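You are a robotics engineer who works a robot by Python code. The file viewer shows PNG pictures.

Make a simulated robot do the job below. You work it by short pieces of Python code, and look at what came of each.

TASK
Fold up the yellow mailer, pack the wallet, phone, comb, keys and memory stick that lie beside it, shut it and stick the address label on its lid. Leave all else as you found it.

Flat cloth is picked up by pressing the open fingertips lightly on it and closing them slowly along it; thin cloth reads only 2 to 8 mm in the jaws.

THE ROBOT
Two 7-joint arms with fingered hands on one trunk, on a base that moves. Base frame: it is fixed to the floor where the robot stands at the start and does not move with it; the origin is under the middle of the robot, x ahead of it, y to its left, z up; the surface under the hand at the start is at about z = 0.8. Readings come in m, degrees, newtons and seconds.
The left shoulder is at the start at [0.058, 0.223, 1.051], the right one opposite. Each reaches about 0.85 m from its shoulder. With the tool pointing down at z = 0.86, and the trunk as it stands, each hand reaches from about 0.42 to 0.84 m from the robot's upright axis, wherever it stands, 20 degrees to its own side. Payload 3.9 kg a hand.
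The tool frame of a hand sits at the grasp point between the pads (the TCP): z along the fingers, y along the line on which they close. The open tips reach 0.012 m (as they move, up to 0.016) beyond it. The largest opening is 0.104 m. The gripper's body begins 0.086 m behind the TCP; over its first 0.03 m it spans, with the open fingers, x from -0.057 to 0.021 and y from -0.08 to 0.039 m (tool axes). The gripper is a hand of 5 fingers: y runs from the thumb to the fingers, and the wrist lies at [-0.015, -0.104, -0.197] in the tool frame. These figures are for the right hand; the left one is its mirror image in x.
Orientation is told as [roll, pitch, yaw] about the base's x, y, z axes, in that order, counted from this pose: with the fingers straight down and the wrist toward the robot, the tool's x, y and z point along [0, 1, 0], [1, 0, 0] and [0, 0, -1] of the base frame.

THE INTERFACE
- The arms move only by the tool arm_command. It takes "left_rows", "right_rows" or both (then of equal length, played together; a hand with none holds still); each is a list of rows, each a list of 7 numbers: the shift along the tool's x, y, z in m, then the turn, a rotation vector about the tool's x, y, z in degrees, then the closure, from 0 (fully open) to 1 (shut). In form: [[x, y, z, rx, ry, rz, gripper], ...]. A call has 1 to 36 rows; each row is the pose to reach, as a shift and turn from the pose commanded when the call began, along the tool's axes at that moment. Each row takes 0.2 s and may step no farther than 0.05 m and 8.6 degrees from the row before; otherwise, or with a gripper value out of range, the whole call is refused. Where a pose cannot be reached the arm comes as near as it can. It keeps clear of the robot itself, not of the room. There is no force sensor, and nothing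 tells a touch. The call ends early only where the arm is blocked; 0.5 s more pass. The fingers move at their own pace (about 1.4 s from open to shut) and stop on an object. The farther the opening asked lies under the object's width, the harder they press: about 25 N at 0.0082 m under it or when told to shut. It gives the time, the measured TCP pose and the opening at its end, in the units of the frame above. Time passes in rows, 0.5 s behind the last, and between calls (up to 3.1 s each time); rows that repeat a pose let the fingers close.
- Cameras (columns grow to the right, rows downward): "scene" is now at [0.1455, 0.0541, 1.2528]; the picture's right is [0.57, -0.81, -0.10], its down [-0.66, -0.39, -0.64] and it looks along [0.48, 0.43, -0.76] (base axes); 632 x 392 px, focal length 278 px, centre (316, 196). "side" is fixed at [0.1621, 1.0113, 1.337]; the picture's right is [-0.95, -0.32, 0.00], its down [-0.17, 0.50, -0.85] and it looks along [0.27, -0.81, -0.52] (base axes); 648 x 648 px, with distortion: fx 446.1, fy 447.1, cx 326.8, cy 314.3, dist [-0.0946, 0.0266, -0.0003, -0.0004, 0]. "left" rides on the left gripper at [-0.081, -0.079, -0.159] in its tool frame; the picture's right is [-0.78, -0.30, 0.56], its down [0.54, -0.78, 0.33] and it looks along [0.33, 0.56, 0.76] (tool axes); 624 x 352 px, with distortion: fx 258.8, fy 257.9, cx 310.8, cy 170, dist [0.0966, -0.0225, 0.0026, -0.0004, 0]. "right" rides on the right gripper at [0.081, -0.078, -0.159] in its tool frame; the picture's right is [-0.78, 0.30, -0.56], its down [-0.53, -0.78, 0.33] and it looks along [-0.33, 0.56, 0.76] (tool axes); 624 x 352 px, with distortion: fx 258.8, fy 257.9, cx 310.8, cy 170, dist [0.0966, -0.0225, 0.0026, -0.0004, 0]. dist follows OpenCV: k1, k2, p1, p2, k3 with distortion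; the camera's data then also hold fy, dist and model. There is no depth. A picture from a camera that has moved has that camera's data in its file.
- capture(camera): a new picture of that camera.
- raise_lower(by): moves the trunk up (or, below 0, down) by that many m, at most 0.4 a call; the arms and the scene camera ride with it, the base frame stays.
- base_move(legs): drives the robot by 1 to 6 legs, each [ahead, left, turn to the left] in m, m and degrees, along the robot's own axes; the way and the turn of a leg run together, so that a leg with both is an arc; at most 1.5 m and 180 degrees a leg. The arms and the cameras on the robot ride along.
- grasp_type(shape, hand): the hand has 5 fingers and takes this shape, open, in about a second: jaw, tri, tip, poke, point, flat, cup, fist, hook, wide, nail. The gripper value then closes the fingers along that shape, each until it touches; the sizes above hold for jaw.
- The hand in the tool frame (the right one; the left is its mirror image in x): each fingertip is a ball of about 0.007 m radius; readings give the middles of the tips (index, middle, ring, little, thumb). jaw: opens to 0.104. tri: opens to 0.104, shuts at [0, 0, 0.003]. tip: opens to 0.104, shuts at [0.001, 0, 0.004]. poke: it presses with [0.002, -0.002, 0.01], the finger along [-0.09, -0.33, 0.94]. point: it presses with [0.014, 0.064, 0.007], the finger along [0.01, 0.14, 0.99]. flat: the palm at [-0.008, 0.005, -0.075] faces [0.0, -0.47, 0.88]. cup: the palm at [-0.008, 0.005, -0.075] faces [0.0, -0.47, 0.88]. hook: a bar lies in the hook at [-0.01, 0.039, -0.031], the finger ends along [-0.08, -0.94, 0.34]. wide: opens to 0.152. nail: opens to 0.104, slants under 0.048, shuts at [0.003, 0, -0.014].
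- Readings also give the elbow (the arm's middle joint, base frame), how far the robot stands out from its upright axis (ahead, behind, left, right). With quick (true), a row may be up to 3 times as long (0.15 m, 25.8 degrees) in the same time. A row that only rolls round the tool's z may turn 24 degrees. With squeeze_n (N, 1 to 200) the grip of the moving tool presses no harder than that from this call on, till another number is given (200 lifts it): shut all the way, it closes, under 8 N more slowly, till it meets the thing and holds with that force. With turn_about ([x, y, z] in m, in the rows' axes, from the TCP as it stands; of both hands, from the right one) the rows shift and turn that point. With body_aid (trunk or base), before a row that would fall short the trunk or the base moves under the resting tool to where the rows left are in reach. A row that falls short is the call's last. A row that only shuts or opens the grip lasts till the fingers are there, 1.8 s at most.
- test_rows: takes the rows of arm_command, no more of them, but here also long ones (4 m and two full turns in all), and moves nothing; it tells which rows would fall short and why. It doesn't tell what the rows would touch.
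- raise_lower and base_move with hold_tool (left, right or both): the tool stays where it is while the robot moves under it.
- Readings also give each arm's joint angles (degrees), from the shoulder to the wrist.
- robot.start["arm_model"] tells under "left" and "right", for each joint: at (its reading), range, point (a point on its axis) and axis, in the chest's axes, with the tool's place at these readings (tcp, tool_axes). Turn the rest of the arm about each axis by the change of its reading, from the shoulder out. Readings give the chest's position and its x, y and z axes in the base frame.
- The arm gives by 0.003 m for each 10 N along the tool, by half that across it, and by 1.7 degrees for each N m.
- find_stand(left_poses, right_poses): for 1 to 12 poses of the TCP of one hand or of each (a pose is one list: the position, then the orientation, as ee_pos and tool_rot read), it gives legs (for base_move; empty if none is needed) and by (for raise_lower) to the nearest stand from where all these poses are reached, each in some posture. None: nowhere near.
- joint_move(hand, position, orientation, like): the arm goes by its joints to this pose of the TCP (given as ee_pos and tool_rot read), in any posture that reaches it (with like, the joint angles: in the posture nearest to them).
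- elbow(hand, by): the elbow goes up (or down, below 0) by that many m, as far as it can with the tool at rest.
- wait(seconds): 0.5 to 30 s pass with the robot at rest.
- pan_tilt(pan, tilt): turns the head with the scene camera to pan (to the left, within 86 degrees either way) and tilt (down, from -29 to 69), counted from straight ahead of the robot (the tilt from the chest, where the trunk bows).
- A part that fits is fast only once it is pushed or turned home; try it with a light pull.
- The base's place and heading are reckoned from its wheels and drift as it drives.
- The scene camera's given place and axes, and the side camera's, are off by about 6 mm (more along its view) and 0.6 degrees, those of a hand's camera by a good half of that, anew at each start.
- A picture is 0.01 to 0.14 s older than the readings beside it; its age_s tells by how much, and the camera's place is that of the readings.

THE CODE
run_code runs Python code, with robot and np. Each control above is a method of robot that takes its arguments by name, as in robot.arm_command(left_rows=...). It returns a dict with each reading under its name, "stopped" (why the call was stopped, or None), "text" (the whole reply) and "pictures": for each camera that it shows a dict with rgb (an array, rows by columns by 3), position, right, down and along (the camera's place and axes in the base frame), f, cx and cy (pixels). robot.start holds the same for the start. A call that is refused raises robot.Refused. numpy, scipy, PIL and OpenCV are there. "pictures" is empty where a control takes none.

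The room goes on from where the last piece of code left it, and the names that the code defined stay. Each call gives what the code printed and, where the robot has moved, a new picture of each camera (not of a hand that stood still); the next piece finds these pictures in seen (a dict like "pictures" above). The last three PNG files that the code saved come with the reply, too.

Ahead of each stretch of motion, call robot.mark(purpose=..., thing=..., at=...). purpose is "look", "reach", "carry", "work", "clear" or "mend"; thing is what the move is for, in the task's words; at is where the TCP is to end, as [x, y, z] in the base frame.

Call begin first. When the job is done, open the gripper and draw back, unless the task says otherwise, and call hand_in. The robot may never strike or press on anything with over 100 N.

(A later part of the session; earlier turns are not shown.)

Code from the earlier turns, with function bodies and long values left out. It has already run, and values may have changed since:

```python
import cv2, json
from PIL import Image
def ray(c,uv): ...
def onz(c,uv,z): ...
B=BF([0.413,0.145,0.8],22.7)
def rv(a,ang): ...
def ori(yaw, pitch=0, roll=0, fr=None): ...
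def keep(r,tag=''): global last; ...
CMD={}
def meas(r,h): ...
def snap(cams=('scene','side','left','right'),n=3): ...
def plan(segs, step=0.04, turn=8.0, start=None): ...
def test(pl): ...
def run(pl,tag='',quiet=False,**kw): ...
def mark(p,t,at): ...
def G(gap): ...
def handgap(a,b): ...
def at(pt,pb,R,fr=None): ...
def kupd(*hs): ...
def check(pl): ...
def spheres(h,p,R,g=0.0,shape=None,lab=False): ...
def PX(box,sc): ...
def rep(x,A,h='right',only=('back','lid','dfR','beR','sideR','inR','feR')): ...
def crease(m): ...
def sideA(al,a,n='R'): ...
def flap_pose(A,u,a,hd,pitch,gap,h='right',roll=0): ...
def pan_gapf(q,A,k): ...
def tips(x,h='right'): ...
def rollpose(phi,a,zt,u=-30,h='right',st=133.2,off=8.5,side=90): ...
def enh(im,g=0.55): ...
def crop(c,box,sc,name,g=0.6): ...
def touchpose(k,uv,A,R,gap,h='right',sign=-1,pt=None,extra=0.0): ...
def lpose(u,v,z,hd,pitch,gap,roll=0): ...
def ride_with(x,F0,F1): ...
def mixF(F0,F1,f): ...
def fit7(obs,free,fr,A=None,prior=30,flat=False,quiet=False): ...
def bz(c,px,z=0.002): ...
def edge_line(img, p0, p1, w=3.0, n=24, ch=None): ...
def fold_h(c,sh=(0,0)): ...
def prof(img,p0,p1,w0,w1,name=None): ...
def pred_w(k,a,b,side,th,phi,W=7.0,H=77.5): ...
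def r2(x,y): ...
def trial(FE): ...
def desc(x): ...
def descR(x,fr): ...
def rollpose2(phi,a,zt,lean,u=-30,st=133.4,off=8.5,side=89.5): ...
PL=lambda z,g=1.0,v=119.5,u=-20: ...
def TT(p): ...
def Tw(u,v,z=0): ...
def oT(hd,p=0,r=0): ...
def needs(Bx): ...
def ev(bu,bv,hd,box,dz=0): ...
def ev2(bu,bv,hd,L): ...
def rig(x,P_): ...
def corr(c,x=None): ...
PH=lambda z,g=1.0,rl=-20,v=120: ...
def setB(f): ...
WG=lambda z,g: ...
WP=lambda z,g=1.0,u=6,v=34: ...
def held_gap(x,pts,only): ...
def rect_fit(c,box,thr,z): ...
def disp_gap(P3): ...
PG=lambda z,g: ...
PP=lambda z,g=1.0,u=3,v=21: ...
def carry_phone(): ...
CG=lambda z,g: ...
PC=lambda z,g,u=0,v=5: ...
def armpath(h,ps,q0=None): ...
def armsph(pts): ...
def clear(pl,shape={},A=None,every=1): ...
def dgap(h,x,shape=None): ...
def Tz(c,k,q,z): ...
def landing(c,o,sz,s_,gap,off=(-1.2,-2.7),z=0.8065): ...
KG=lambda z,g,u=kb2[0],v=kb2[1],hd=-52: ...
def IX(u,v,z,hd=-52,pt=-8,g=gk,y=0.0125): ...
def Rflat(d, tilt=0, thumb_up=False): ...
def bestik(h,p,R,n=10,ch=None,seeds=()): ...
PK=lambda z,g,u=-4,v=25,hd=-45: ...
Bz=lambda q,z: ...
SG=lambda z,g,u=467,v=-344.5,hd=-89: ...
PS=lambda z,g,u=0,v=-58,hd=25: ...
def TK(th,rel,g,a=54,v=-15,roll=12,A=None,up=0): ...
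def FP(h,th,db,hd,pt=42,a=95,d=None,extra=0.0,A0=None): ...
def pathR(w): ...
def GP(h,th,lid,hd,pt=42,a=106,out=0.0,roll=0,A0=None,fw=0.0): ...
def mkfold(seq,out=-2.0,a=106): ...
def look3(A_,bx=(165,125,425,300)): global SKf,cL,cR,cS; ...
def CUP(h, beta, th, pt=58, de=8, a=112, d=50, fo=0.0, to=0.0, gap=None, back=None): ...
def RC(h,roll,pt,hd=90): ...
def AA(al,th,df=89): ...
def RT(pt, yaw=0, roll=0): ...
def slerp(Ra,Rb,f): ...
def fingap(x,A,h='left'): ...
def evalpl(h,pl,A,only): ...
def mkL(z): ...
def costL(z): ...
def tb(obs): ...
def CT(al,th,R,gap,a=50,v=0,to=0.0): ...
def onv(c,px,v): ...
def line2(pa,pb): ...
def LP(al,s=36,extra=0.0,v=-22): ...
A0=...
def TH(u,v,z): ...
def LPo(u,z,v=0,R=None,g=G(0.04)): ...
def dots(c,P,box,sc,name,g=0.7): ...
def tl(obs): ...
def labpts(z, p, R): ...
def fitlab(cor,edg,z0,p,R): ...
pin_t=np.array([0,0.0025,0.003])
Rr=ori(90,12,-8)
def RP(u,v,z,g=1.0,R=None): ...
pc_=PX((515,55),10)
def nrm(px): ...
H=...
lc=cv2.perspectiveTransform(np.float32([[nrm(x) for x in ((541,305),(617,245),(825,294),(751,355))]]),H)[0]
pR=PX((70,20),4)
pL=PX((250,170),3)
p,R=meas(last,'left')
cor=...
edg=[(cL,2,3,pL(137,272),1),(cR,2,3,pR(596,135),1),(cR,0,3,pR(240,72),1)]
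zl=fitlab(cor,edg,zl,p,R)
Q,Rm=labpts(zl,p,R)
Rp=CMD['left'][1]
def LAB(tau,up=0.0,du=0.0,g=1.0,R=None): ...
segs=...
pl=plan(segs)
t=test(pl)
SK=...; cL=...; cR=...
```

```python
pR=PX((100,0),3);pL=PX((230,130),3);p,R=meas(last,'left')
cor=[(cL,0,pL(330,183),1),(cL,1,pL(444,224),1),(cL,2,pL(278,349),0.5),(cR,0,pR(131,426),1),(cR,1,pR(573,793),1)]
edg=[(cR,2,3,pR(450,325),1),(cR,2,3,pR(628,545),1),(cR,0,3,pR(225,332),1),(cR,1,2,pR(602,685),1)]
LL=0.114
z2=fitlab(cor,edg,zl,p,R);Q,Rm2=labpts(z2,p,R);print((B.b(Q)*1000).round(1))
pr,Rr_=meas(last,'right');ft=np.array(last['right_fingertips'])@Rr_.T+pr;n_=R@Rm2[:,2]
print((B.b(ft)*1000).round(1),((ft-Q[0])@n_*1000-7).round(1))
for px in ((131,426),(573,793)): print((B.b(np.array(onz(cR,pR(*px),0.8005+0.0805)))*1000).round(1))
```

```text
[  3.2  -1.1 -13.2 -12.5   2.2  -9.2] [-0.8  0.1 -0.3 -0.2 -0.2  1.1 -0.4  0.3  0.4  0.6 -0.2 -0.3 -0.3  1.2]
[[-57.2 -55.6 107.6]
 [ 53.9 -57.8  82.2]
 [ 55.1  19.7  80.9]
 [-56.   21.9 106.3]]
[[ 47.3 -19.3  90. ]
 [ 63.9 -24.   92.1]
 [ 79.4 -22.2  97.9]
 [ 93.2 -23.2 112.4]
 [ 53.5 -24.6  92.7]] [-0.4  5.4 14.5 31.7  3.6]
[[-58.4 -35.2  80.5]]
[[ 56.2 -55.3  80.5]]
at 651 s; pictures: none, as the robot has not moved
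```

```python
x0=CMD['left'];g12=G(0.012)
def LO(du,dz,g=g12,dv=0): return (x0[0]+B.R@np.array([du,dv,dz])/1000,x0[1],g)
segs=[dict(right=RP(45,-18,80)),dict(left=LO(1,6)),dict(left=LO(0,7)),dict(left=LO(-8,7.5)),dict(left=LO(-18,7.5),right=RP(45,-18,79)),dict(left=LO(-28,7.5),right=RP(45,-18,78)),dict(left=LO(-42,12),right=RP(45,-18,77.5))]
pl=plan(segs);check(pl);t=test(pl)
for x in pl['left']: print(rep(x,AA(-1,90),'left',only=('lid','front')),tips(x,'left'))
if 'short' not in t['text']:
    mark('clear','address label',pl['left'][-1][0]);r=run(pl,'release label')
    SK=snap(('scene','left','right','side'),4);cL,cS,cD,cR=SK['left'],SK['scene'],SK['side'],SK['right']
    crop(cS,(235,175,380,300),7,'a.png',g=0.9);crop(cR,(70,0,370,300),3,'b.png',g=0.8);crop(cD,(290,215,440,360),7,'c.png',g=0.8);print(last['right_fingertips'],last['left_fingertips'])
```

```text
min hand gap 0.055 at row 1
TEST 7 every row is in reach
left fingertips at the last pose, as now bent (base frame): [[0.298, 0.145, 0.919], [0.3, 0.163, 0.92], [0.303, 0.179, 0.921], [0.296, 0.196, 0.929], [0.293, 0.153, 0.911]]
right fingertips at the last pose, as now bent (base frame): [[0.42, 0.126, 0.885], [0.436, 0.119, 0.888], [0.451, 0.118, 0.892], [0.465, 0.114, 0.908], [0.425, 0.12, 0.888]]
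low 49 wrist | front 6th lid 5th (array([-37., -27., 107.]), array([-44., -19.,  94.]))
low 55 wrist | front 9th lid 7th (array([-34., -28., 118.]), array([-46., -18.,  95.]))
low 56 wrist | front 9th lid 8th (array([-35., -28., 119.]), array([-47., -18.,  96.]))
low 56 wrist | front 8th lid 9th (array([-43., -28., 119.]), array([-55., -18.,  97.]))
low 56 wrist | front 8th lid 10th (array([-53., -28., 119.]), array([-65., -18.,  97.]))
low 56 wrist | front 9th lid 11th (array([-63., -28., 119.]), array([-75., -18.,  97.]))
low 61 wrist | front 16th lid 19th (array([-77., -28., 124.]), array([-89., -18., 101.]))
t 653.4 rows 7
  left box [-84.6 -20.8 115.6] err mm [-0.1 -0.8  1.2] rot err 0.2 gap 0.0118 q [6.6, 11.6, -88.1, 101.7, -94.3, -86.6, 83.1]
  right box [ 51.3 -23.7  91.7] err mm [0.9 1.1 3.8] rot err 0.1 gap 0.0000 q [37.9, 32.4, -49.8, 96.1, 84.0, -62.3, -59.3]
[[0.0054, 0.0046, 0.0041], [-0.0114, 0.0005, 0.0033], [-0.0275, 0.0035, 0.0002], [-0.0432, 0.0055, -0.0121], [-0.0012, 0.0, 0.0012]] [[-0.006, 0.0132, 0.004], [0.0103, 0.0129, 0.0041], [0.0287, 0.013, 0.0], [0.0423, 0.0163, -0.0133], [0.0005, -0.0142, 0.0029]]
at 653 s; pictures: scene, left, side, a.png, b.png, c.png
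```

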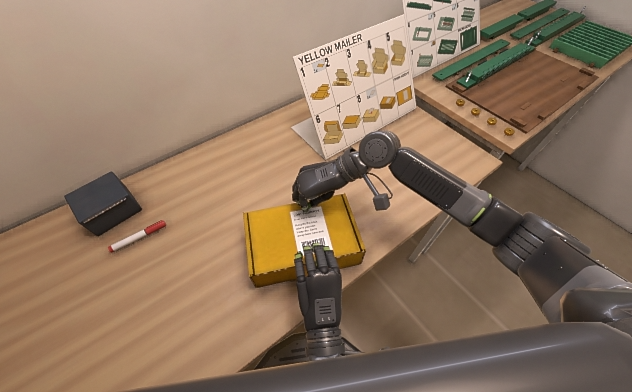

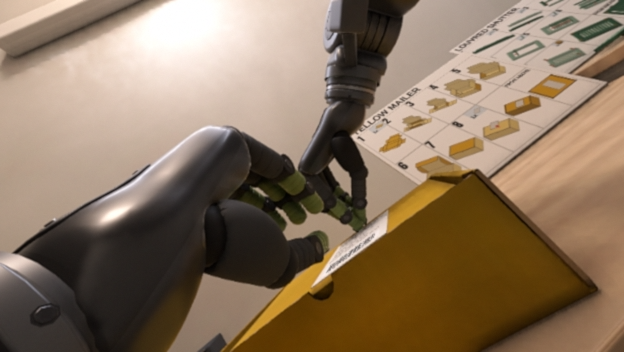

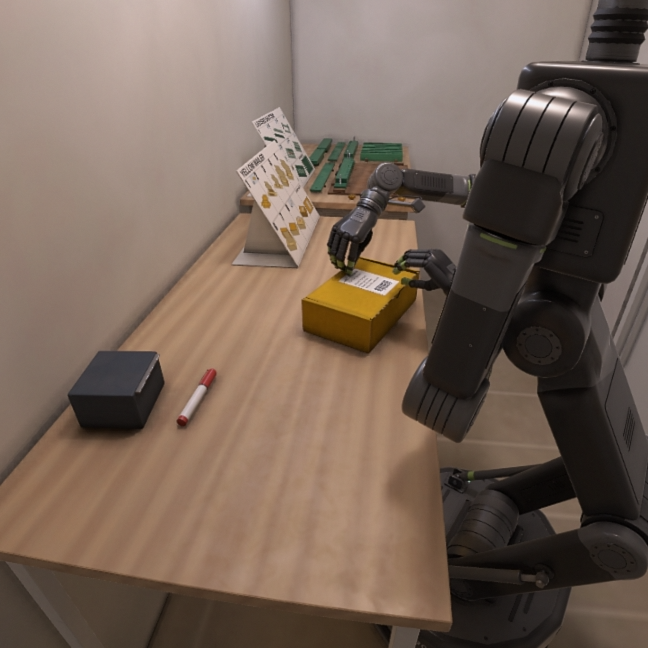

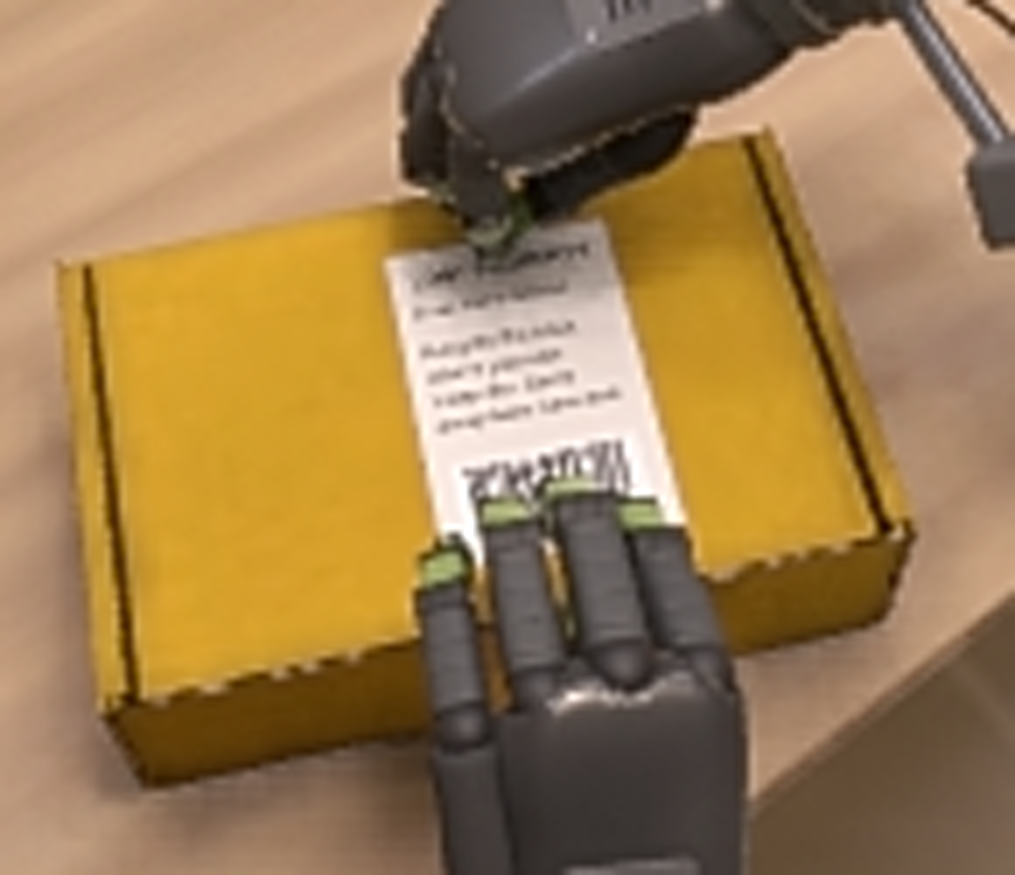

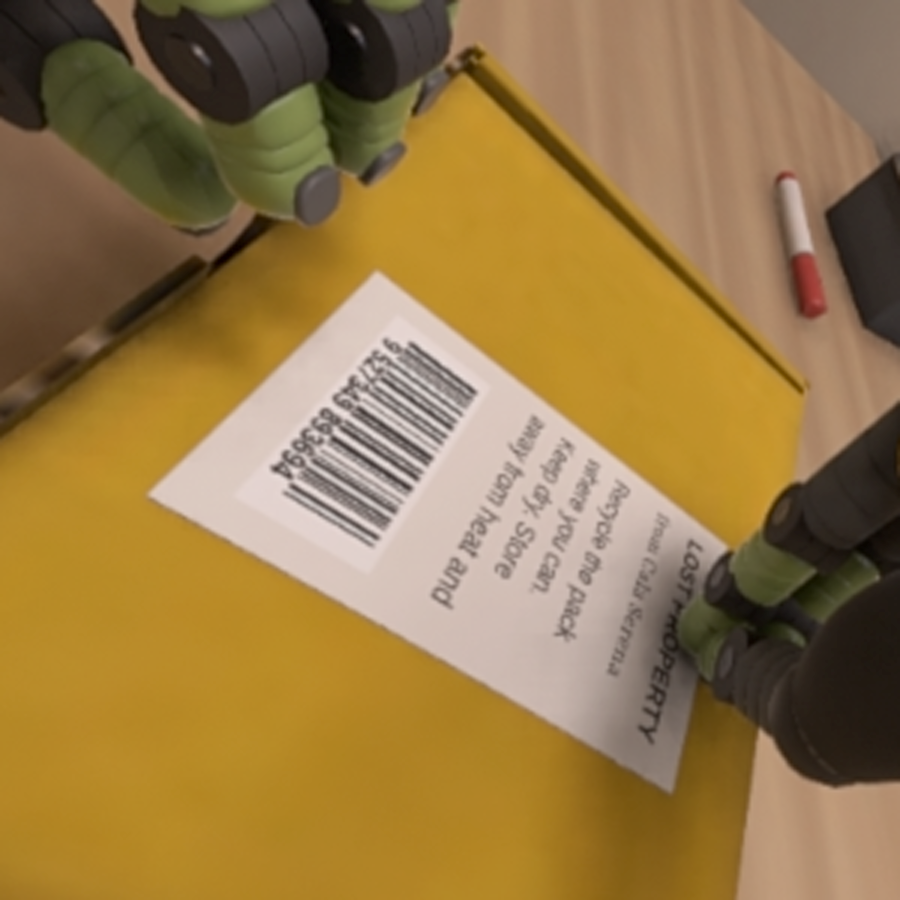

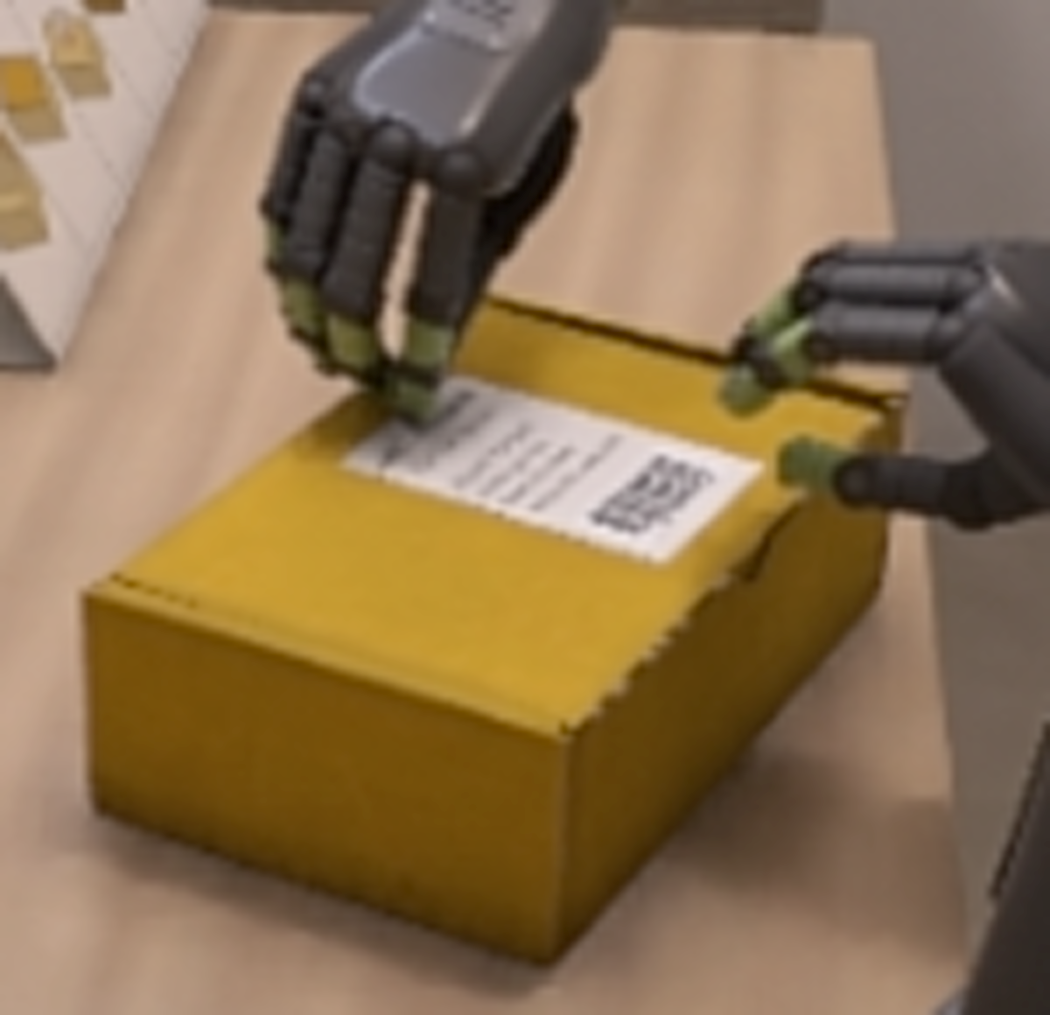

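```python
pR=PX((70,0),3)
def onl(c,px,z=0.080): return (B.b(np.array(onz(c,px,0.8005+z)))*1000).round(1).ravel()
print([onl(cR,pR(*px),z) for px,z in (((148,495),.079),((378,269),.079),((673,793),.081),((470,68),.079),((803,392),.081))])
Rk=ori(0,45);xk=(at(np.array([-0.006,0.013,0.004]),np.array([-89,-32,58])/1000,Rk),Rk,g12)
x0=CMD['left']
segs=[dict(left=(B.w(np.array([-104,-23,100])/1000),slerp(x0[1],Rk,0.33),g12),right=RP(43,-18,86)),
 dict(left=(B.w(np.array([-114,-25,76])/1000),slerp(x0[1],Rk,0.67),g12),right=RP(22,-18,88)),
 dict(left=(xk[0]+B.R@np.array([-0.009,0,0.003]),Rk,g12),right=RP(2,-18,86)),
 dict(left=(xk[0]+B.R@np.array([-0.003,0,0]),Rk,g12),right=RP(0,-18,81)),
 dict(left=xk,right=RP(0,-18,77.5)),dict(right=RP(0,-18,75.5)),dict(right=RP(0,-18,75.5))]
pl=plan(segs);clear(dict(left=pl['left']),A=AA(-1,90));check(pl);t=test(pl)
print(handgap(spheres('left',*xk),spheres('right',*RP(-50,-18,77))))
if 'short' not in t['text']:
    mark('work','address label',pl['right'][-1][0]);r=run(pl,'press label')
    SK=snap(('scene','left','right','side'),4);cL,cS,cD,cR=SK['left'],SK['scene'],SK['side'],SK['right']
    crop(cS,(235,175,380,300),7,'a.png',g=0.9);crop(cR,(140,52,440,352),3,'b.png',g=0.8);crop(cD,(290,215,440,360),7,'c.png',g=0.8);print(last['right_fingertips'],last['left_fingertips'])
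```

```text
[array([-59.4, -54.1,  79. ]), array([-58. ,  22.5,  79. ]), array([ 55.4, -55.8,  81. ]), array([-75.2, 120.3,  79. ]), array([ 79.6, 121.5,  81. ])]
left
  0 [294. 100. 100.] hand front 24 arm sideL 190 disp 494 tab 66 e0.0000 m26 [  3.   9. -87. 102. -91. -89.  83.]
  1 [284. 102.  76.] hand front 17 arm sideL 200 disp 499 tab 55 e0.0000 m25 [  0.   7. -86. 100. -87. -90.  85.]
  2 [288.  99.  55.] hand front 11 arm sideL 198 disp 495 tab 35 e0.0000 m26 [ -1.   6. -83.  99. -82. -89.  87.]
  3 [293.  97.  52.] hand front 5 arm sideL 193 disp 492 tab 32 e0.0000 m26 [ -0.   6. -83.  99. -81. -89.  87.]
  4 [296.  96.  52.] hand front 2 arm sideL 190 disp 490 tab 32 e0.0000 m27 [  0.   6. -82.  99. -81. -88.  87.]
  5 [296.  96.  52.] hand front 2 arm sideL 190 disp 490 tab 32 e0.0000 m27 [  0.   6. -82.  99. -81. -88.  87.]
  6 [296.  96.  52.] hand front 2 arm sideL 190 disp 490 tab 32 e0.0000 m27 [  0.   6. -82.  99. -81. -88.  87.]
min hand gap 0.077 at row 5
TEST 7 left hand would fall short: row 1, 2, 3, 4, 5, 6, 7 (row 1: the arm would meet the robot's body; short by 0.021 m and 6.0 degrees; no clear posture reaches the last pose from here; it does with the base -0.071 m ahead and 0.071 to the left; it does with the tool turned by [3.0, 15.0, 0.0] degrees about the base axes; with body_aid the robot looks for a place from which the rows are in reach)
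left fingertips at the last pose, as now bent (base frame): [[0.287, 0.142, 0.86], [0.29, 0.158, 0.859], [0.291, 0.176, 0.862], [0.287, 0.192, 0.874], [0.269, 0.152, 0.841]]
right fingertips at the last pose, as now bent (base frame): [[0.376, 0.135, 0.883], [0.392, 0.129, 0.886], [0.407, 0.127, 0.89], [0.421, 0.123, 0.906], [0.381, 0.13, 0.886]]
0.028702878960113906
at 653 s; pictures: scene, side
```

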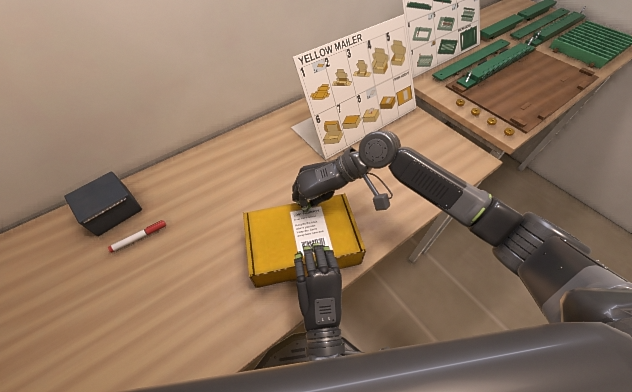

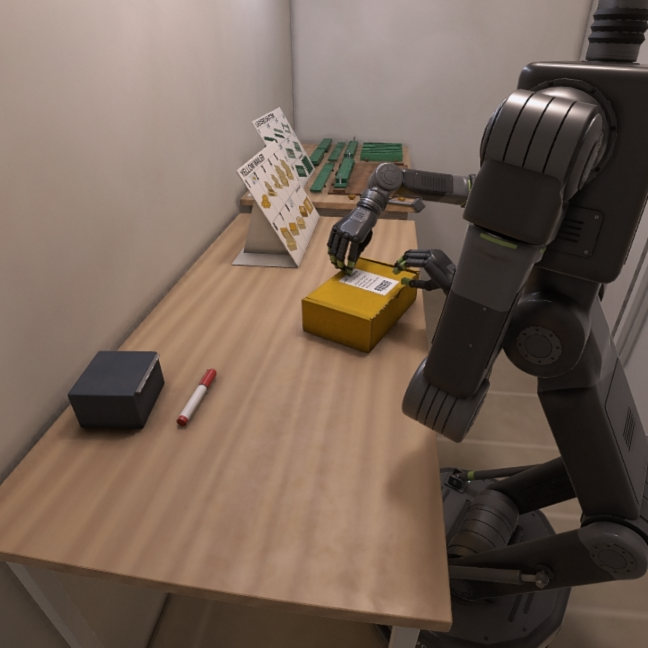

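```python
Rk=ori(-25,30)
def LK(z,g=1.0): return (at(np.array([0,-0.002,0.002]),np.array([-20,72,z+7])/1000,Rk),Rk,g)
segs=[dict(left=(B.w(np.array([-66,4,122])/1000),slerp(x0[1],Rk,0.18),g12)),
 dict(left=(B.w(np.array([-42,42,118])/1000),slerp(x0[1],Rk,0.54),G(0.005)),right=RP(43,-18,86),n=2),
 dict(left=(B.w(np.array([-28,62,108])/1000),slerp(x0[1],Rk,0.72),1.0),right=RP(22,-18,88)),
 dict(left=(B.w(np.array([-22,70,99])/1000),slerp(x0[1],Rk,0.9),1.0),right=RP(2,-18,86)),
 dict(left=LK(83),right=RP(0,-18,81)),
 dict(left=LK(77.5),right=RP(0,-18,77.5)),dict(left=LK(75.5),right=RP(0,-18,75.5)),dict(right=RP(0,-18,75.5))]
pl=plan(segs);clear(dict(left=pl['left']),A=AA(-1,90));check(pl);t=test(pl)
print([round(handgap(spheres('left',*LK(75.5)),spheres('right',*RP(u,-18,77))),3) for u in (0,-25,-50)])
if 'short' not in t['text']:
    mark('work','address label',pl['right'][-1][0]);r=run(pl,'press label')
    SK=snap(('scene','left','right','side'),4);cL,cS,cD,cR=SK['left'],SK['scene'],SK['side'],SK['right']
    crop(cS,(235,175,380,300),7,'a.png',g=0.9);crop(cR,(140,52,440,352),3,'b.png',g=0.8);crop(cD,(290,215,440,360),7,'c.png',g=0.8);print(last['right_fingertips'],last['left_fingertips'])
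```

```text
left
  0 [340. 109. 122.] hand front 22 arm sideL 162 disp 451 tab 76 e0.0000 m32 [  8.  18. -85. 112. -85. -81.  80.]
  1 [358. 122. 120.] hand front 23 arm sideL 156 disp 426 tab 87 e0.0000 m25 [  9.  24. -82. 119. -75. -77.  77.]
  2 [377. 135. 118.] hand lid 23 arm sideL 150 disp 401 tab 101 e0.0000 m19 [ 11.  29. -79. 125. -64. -73.  75.]
  3 [398. 148. 108.] hand lid 15 arm sideL 137 disp 374 tab 93 e0.0000 m15 [ 13.  35. -76. 129. -52. -69.  75.]
  4 [406. 153.  99.] hand lid 7 arm sideL 132 disp 361 tab 84 e0.0000 m14 [ 16.  39. -74. 130. -40. -66.  73.]
  5 [409. 153.  93.] hand lid 1 arm sideL 129 disp 356 tab 78 e0.0000 m14 [ 18.  40. -74. 130. -34. -64.  72.]
  6 [409. 153.  87.] hand lid -5 arm sideL 125 disp 356 tab 73 e0.0000 m15 [ 18.  40. -74. 129. -34. -63.  73.]
  7 [409. 153.  85.] hand lid -7 arm sideL 123 disp 355 tab 71 e0.0000 m15 [ 17.  40. -74. 129. -35. -63.  73.]
  8 [409. 153.  85.] hand lid -7 arm sideL 123 disp 355 tab 71 e0.0000 m15 [ 17.  40. -74. 129. -35. -63.  73.]
min hand gap 0.042 at row 6
TEST 9 every row is in reach
left fingertips at the last pose, as now bent (base frame): [[0.383, 0.216, 0.89], [0.393, 0.23, 0.89], [0.402, 0.245, 0.893], [0.408, 0.259, 0.906], [0.368, 0.235, 0.877]]
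right fingertips at the last pose, as now bent (base frame): [[0.376, 0.135, 0.883], [0.392, 0.129, 0.886], [0.407, 0.127, 0.89], [0.421, 0.123, 0.906], [0.381, 0.13, 0.886]]
[0.042, 0.042, 0.044]
t 655.5 rows 9
  left box [-18.   73.2  86.7] err mm [1.3 1.5 1.5] rot err 0.3 gap 0.0003 q [18.4, 40.4, -74.6, 129.5, -34.4, -63.8, 73.1]
  right box [  4.9 -24.6  90.1] err mm [-0.5  0.2  4.2] rot err 0.3 gap 0.0000 q [32.7, 37.4, -49.9, 106.4, 81.0, -59.7, -54.6]
[[0.0054, 0.0046, 0.0041], [-0.0114, 0.0005, 0.0033], [-0.0275, 0.0035, 0.0002], [-0.0432, 0.0055, -0.0121], [-0.0012, 0.0, 0.0012]] [[-0.0072, 0.0042, 0.0043], [0.0119, 0.0023, 0.0032], [0.0284, 0.004, -0.0004], [0.0431, 0.0054, -0.012], [0.0008, 0.0019, -0.0003]]
at 656 s; pictures: scene, right, left, side, a.png, b.png, c.png
```

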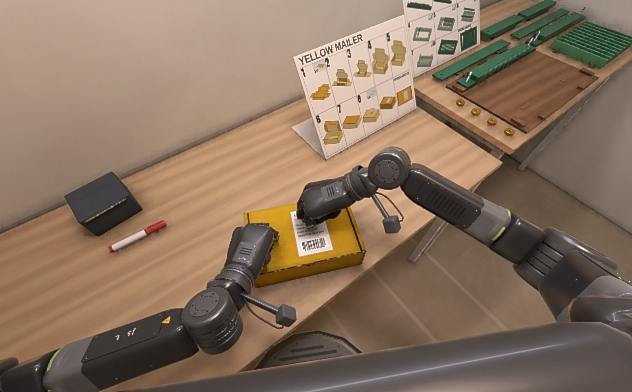

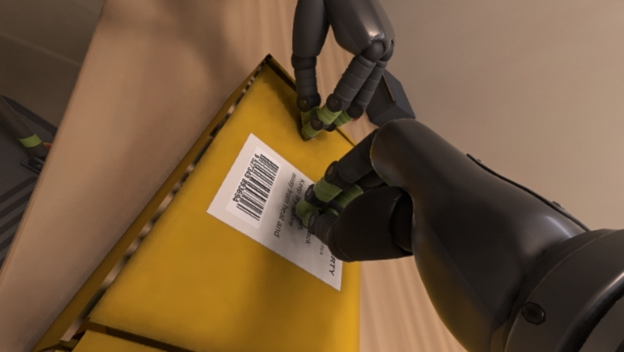

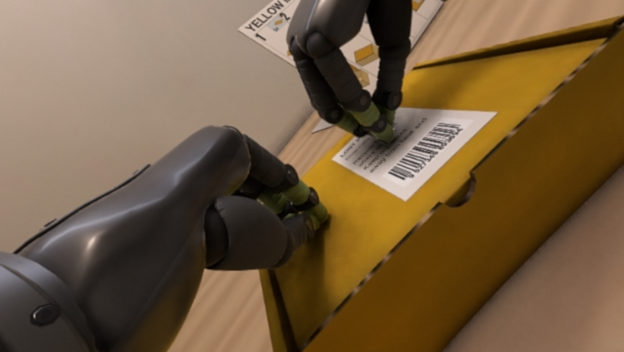

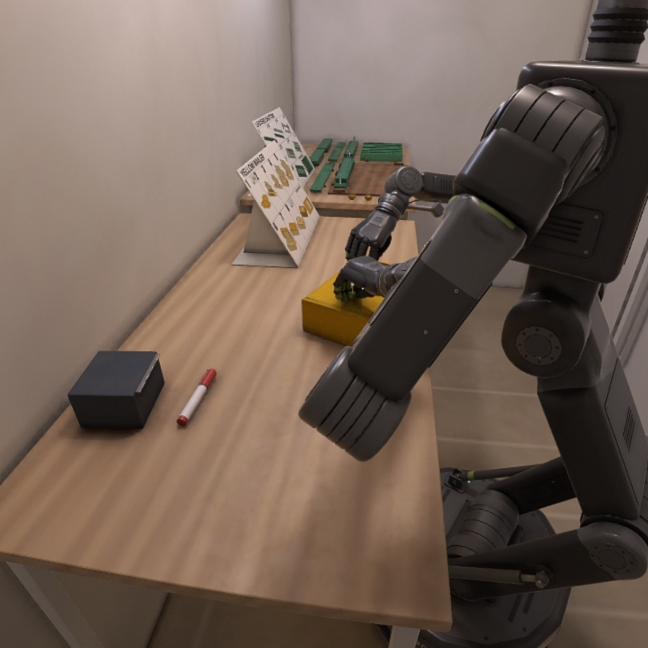

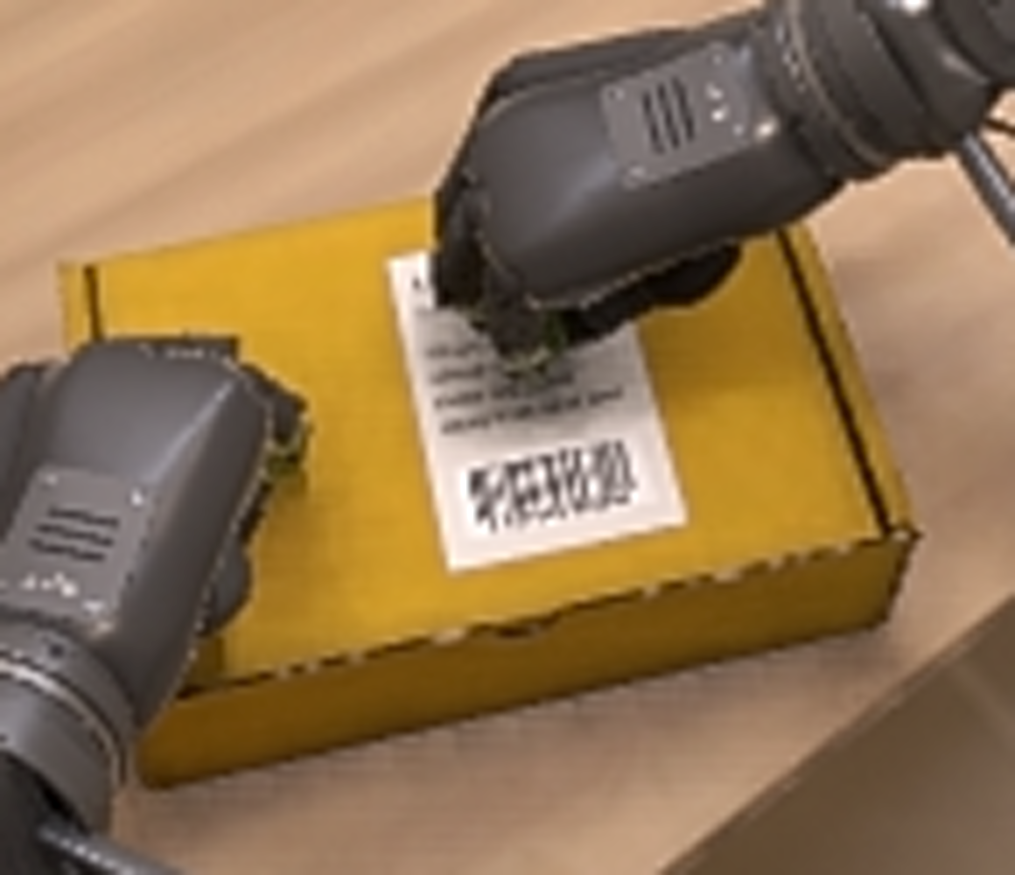

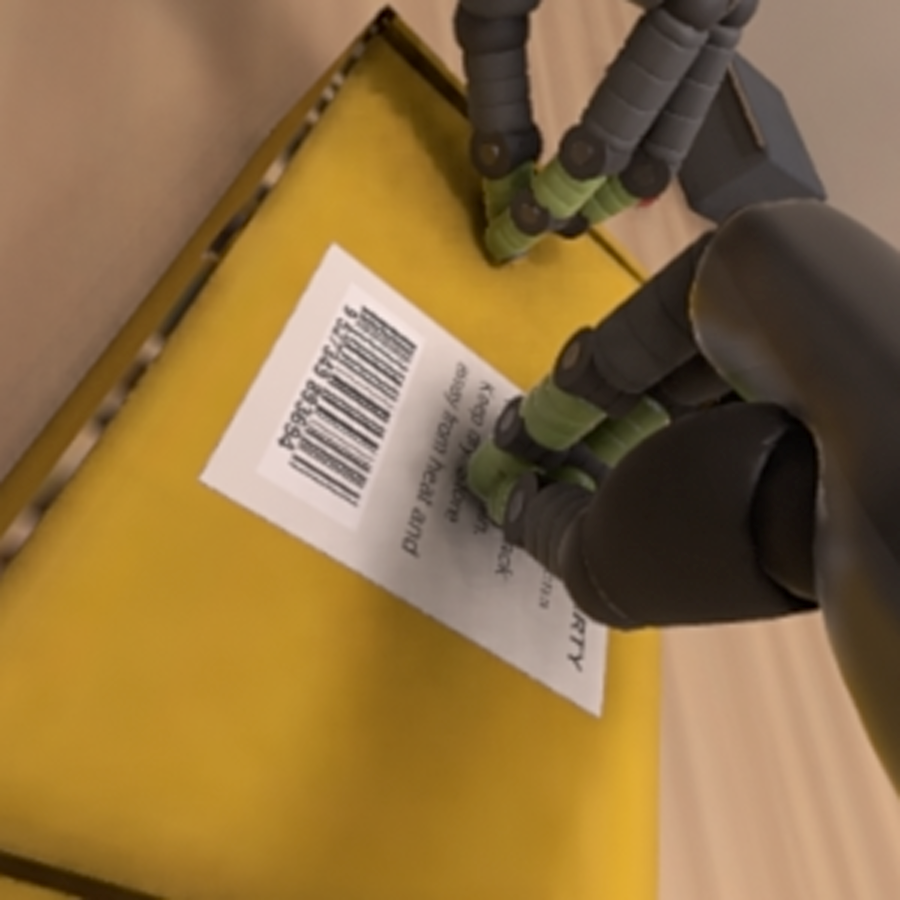

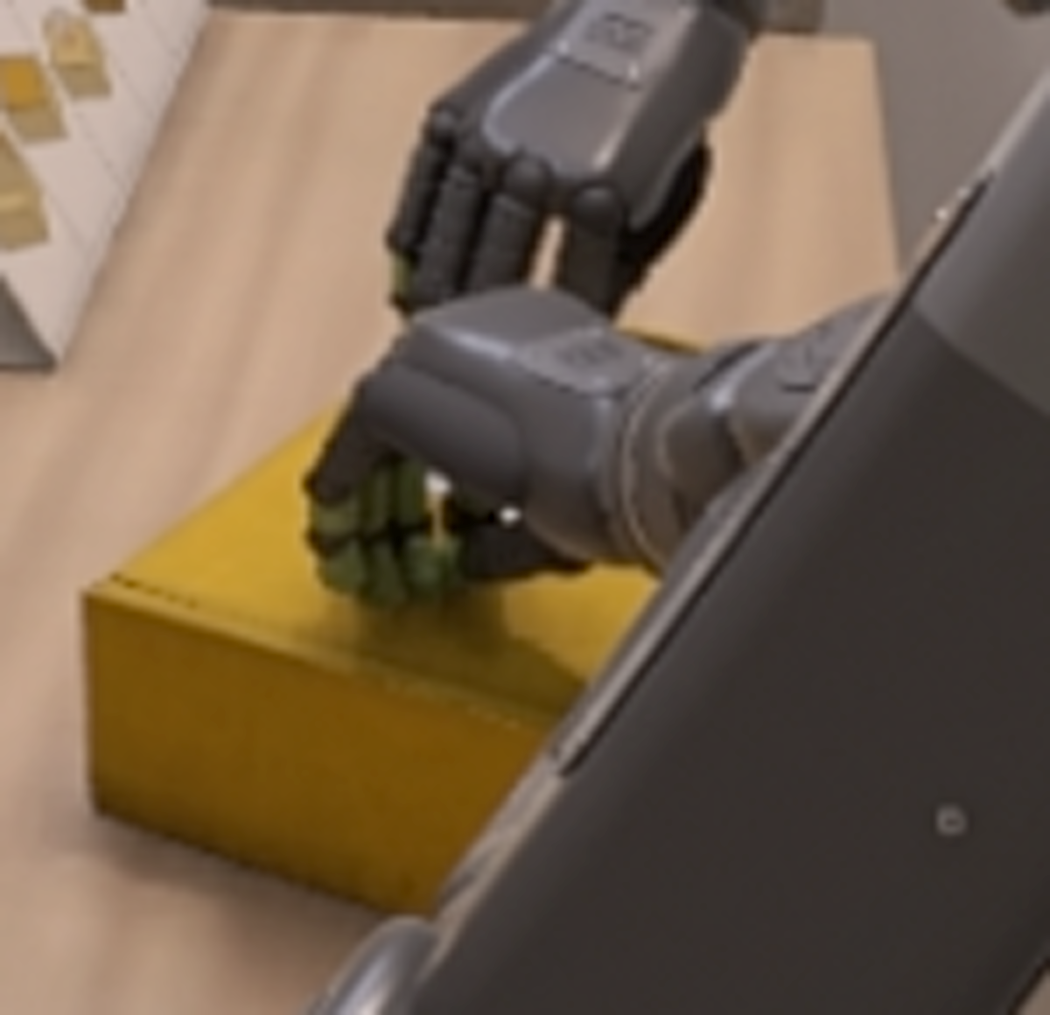

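```python
cL0=cL
pl=plan([dict(left=LK(73.5),right=RP(0,-18,77.5)),dict(right=RP(-15,-18,77),n=2)])
mark('work','address label',RP(-48,-18,76)[0]);r=run(pl,'smooth 1')
SK=snap(('scene','left','right'),4);cL,cS,cR=SK['left'],SK['scene'],SK['right']
a=enh(cv2.resize(cL0['rgb'][0:240,300:624],None,fx=3,fy=3,interpolation=cv2.INTER_CUBIC),0.8);b=enh(cv2.resize(cL['rgb'][0:240,300:624],None,fx=3,fy=3,interpolation=cv2.INTER_CUBIC),0.8)
Image.fromarray(np.concatenate([a,b],0)).save('a.png')
```

```text
t 656.6 rows 3
  left box [-18.1  73.1  86.5] err mm [1.2 1.4 3.3] rot err 0.4 gap 0.0003 q [18.2, 40.4, -74.6, 129.4, -34.7, -63.7, 73.1]
  right box [ -9.7 -23.4  90.6] err mm [-0.1  1.5  3.2] rot err 0.2 gap 0.0000 q [31.3, 38.7, -50.1, 109.4, 79.8, -59.0, -53.0]
at 657 s; pictures: scene, right, side, a.png
```

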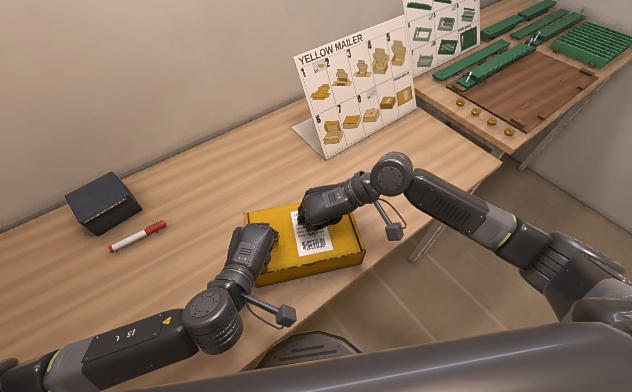

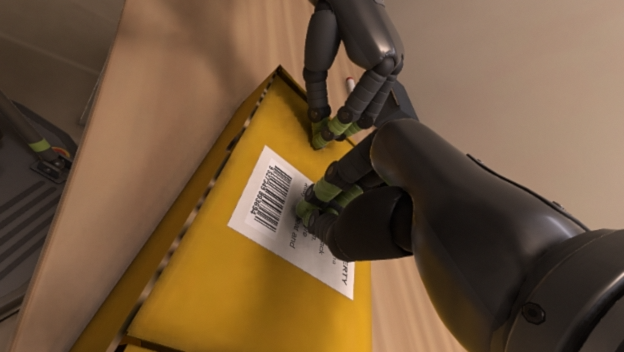

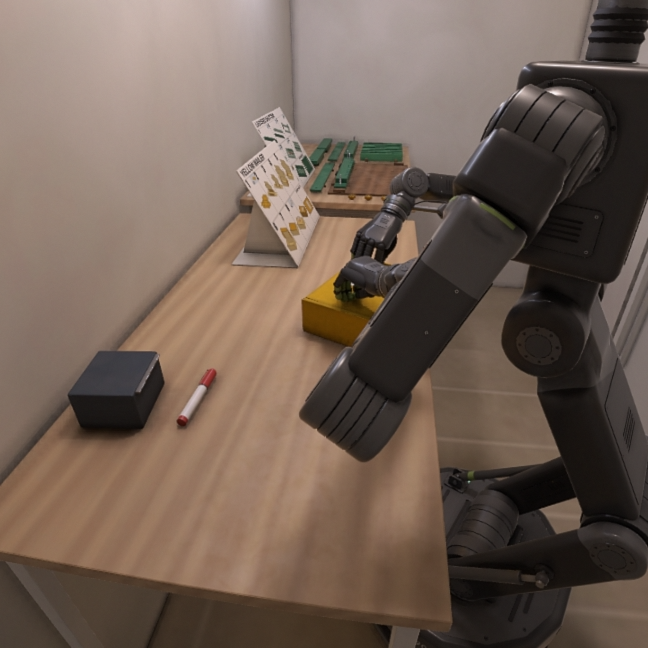

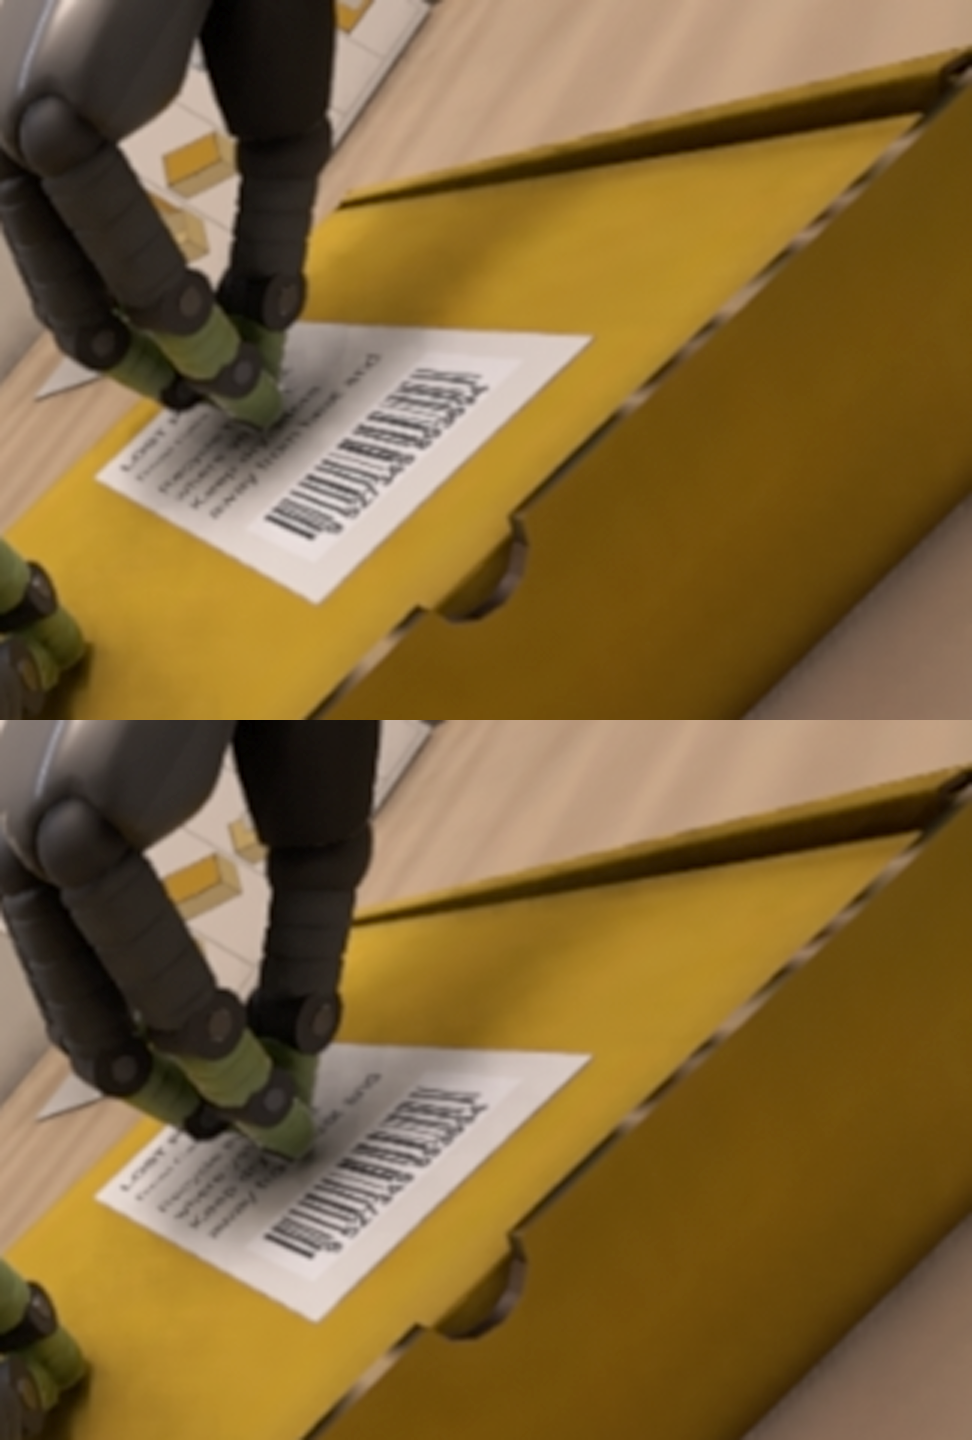

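```python
Rs=ori(90,32,-24);IT=np.array([0.0054,0.0046,0.0041])
def RS(u,v,z,R=None): 
    R=Rs if R is None else R;return (at(IT,np.array([u,v,z+7])/1000,R),R,1.0)
pr,Rq=meas(last,'right');print((B.b(pr+Rq@IT)*1000).round(1),(B.b(CMD['right'][0]+CMD['right'][1]@IT)*1000).round(1))
pl=plan([dict(right=RS(-14,-19,78.2,slerp(Rr,Rs,0.25))),dict(right=RS(-13,-19,78.4,slerp(Rr,Rs,0.5))),dict(right=RS(-12,-19,78.4,slerp(Rr,Rs,0.75))),dict(right=RS(-10,-19,78.2)),dict(right=RS(8,-19,78.2),n=3)])
for x in pl['right'][3:]: print(rep(x,AA(-1.5,90),only=('lid','sideR')))
check(pl);t=test(pl);cL0=cL
if 'short' not in t['text']:
    mark('work','address label',pl['right'][-1][0]);r=run(pl,'smooth 2');print(last['right_fingertips'])
    SK=snap(('scene','left','right'),4);cL,cS,cR=SK['left'],SK['scene'],SK['right']
    a=enh(cv2.resize(cL0['rgb'][0:240,300:624],None,fx=3,fy=3,interpolation=cv2.INTER_CUBIC),0.8);b=enh(cv2.resize(cL['rgb'][0:240,300:624],None,fx=3,fy=3,interpolation=cv2.INTER_CUBIC),0.8)
    Image.fromarray(np.concatenate([a,b],0)).save('a.png')
```

```text
[-14.4 -17.9  86.8] [-14.4 -19.4  83.7]
low 74 thumb | lid -4th sideR 47th
low 74 thumb | lid -4th sideR 47th
low 74 thumb | lid -4th sideR 47th
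low 74 thumb | lid -4th sideR 47th
min hand gap 0.046 at row 0
TEST 7 every row is in reach
right fingertips at the last pose, as now bent (base frame): [[0.383, 0.134, 0.886], [0.397, 0.125, 0.891], [0.41, 0.12, 0.899], [0.418, 0.11, 0.916], [0.387, 0.127, 0.888]]
t 658.5 rows 7
  left box [-18.2  73.2  86.5] err mm [1.1 1.5 3.3] rot err 0.4 gap 0.0003 q [18.2, 40.4, -74.6, 129.4, -34.7, -63.7, 73.1]
  right box [ 10.1 -25.7  90.8] err mm [-1.2  0.4  3. ] rot err 0.2 gap 0.0000 q [14.1, 39.4, -38.4, 106.2, 99.7, -40.2, -87.1]
[[0.0048, 0.0035, 0.0043], [-0.0118, 0.0011, 0.0032], [-0.0268, 0.0, 0.0005], [-0.0434, 0.0022, -0.0119], [-0.002, -0.0016, 0.001]]
at 659 s; pictures: scene, right, side, a.png
```

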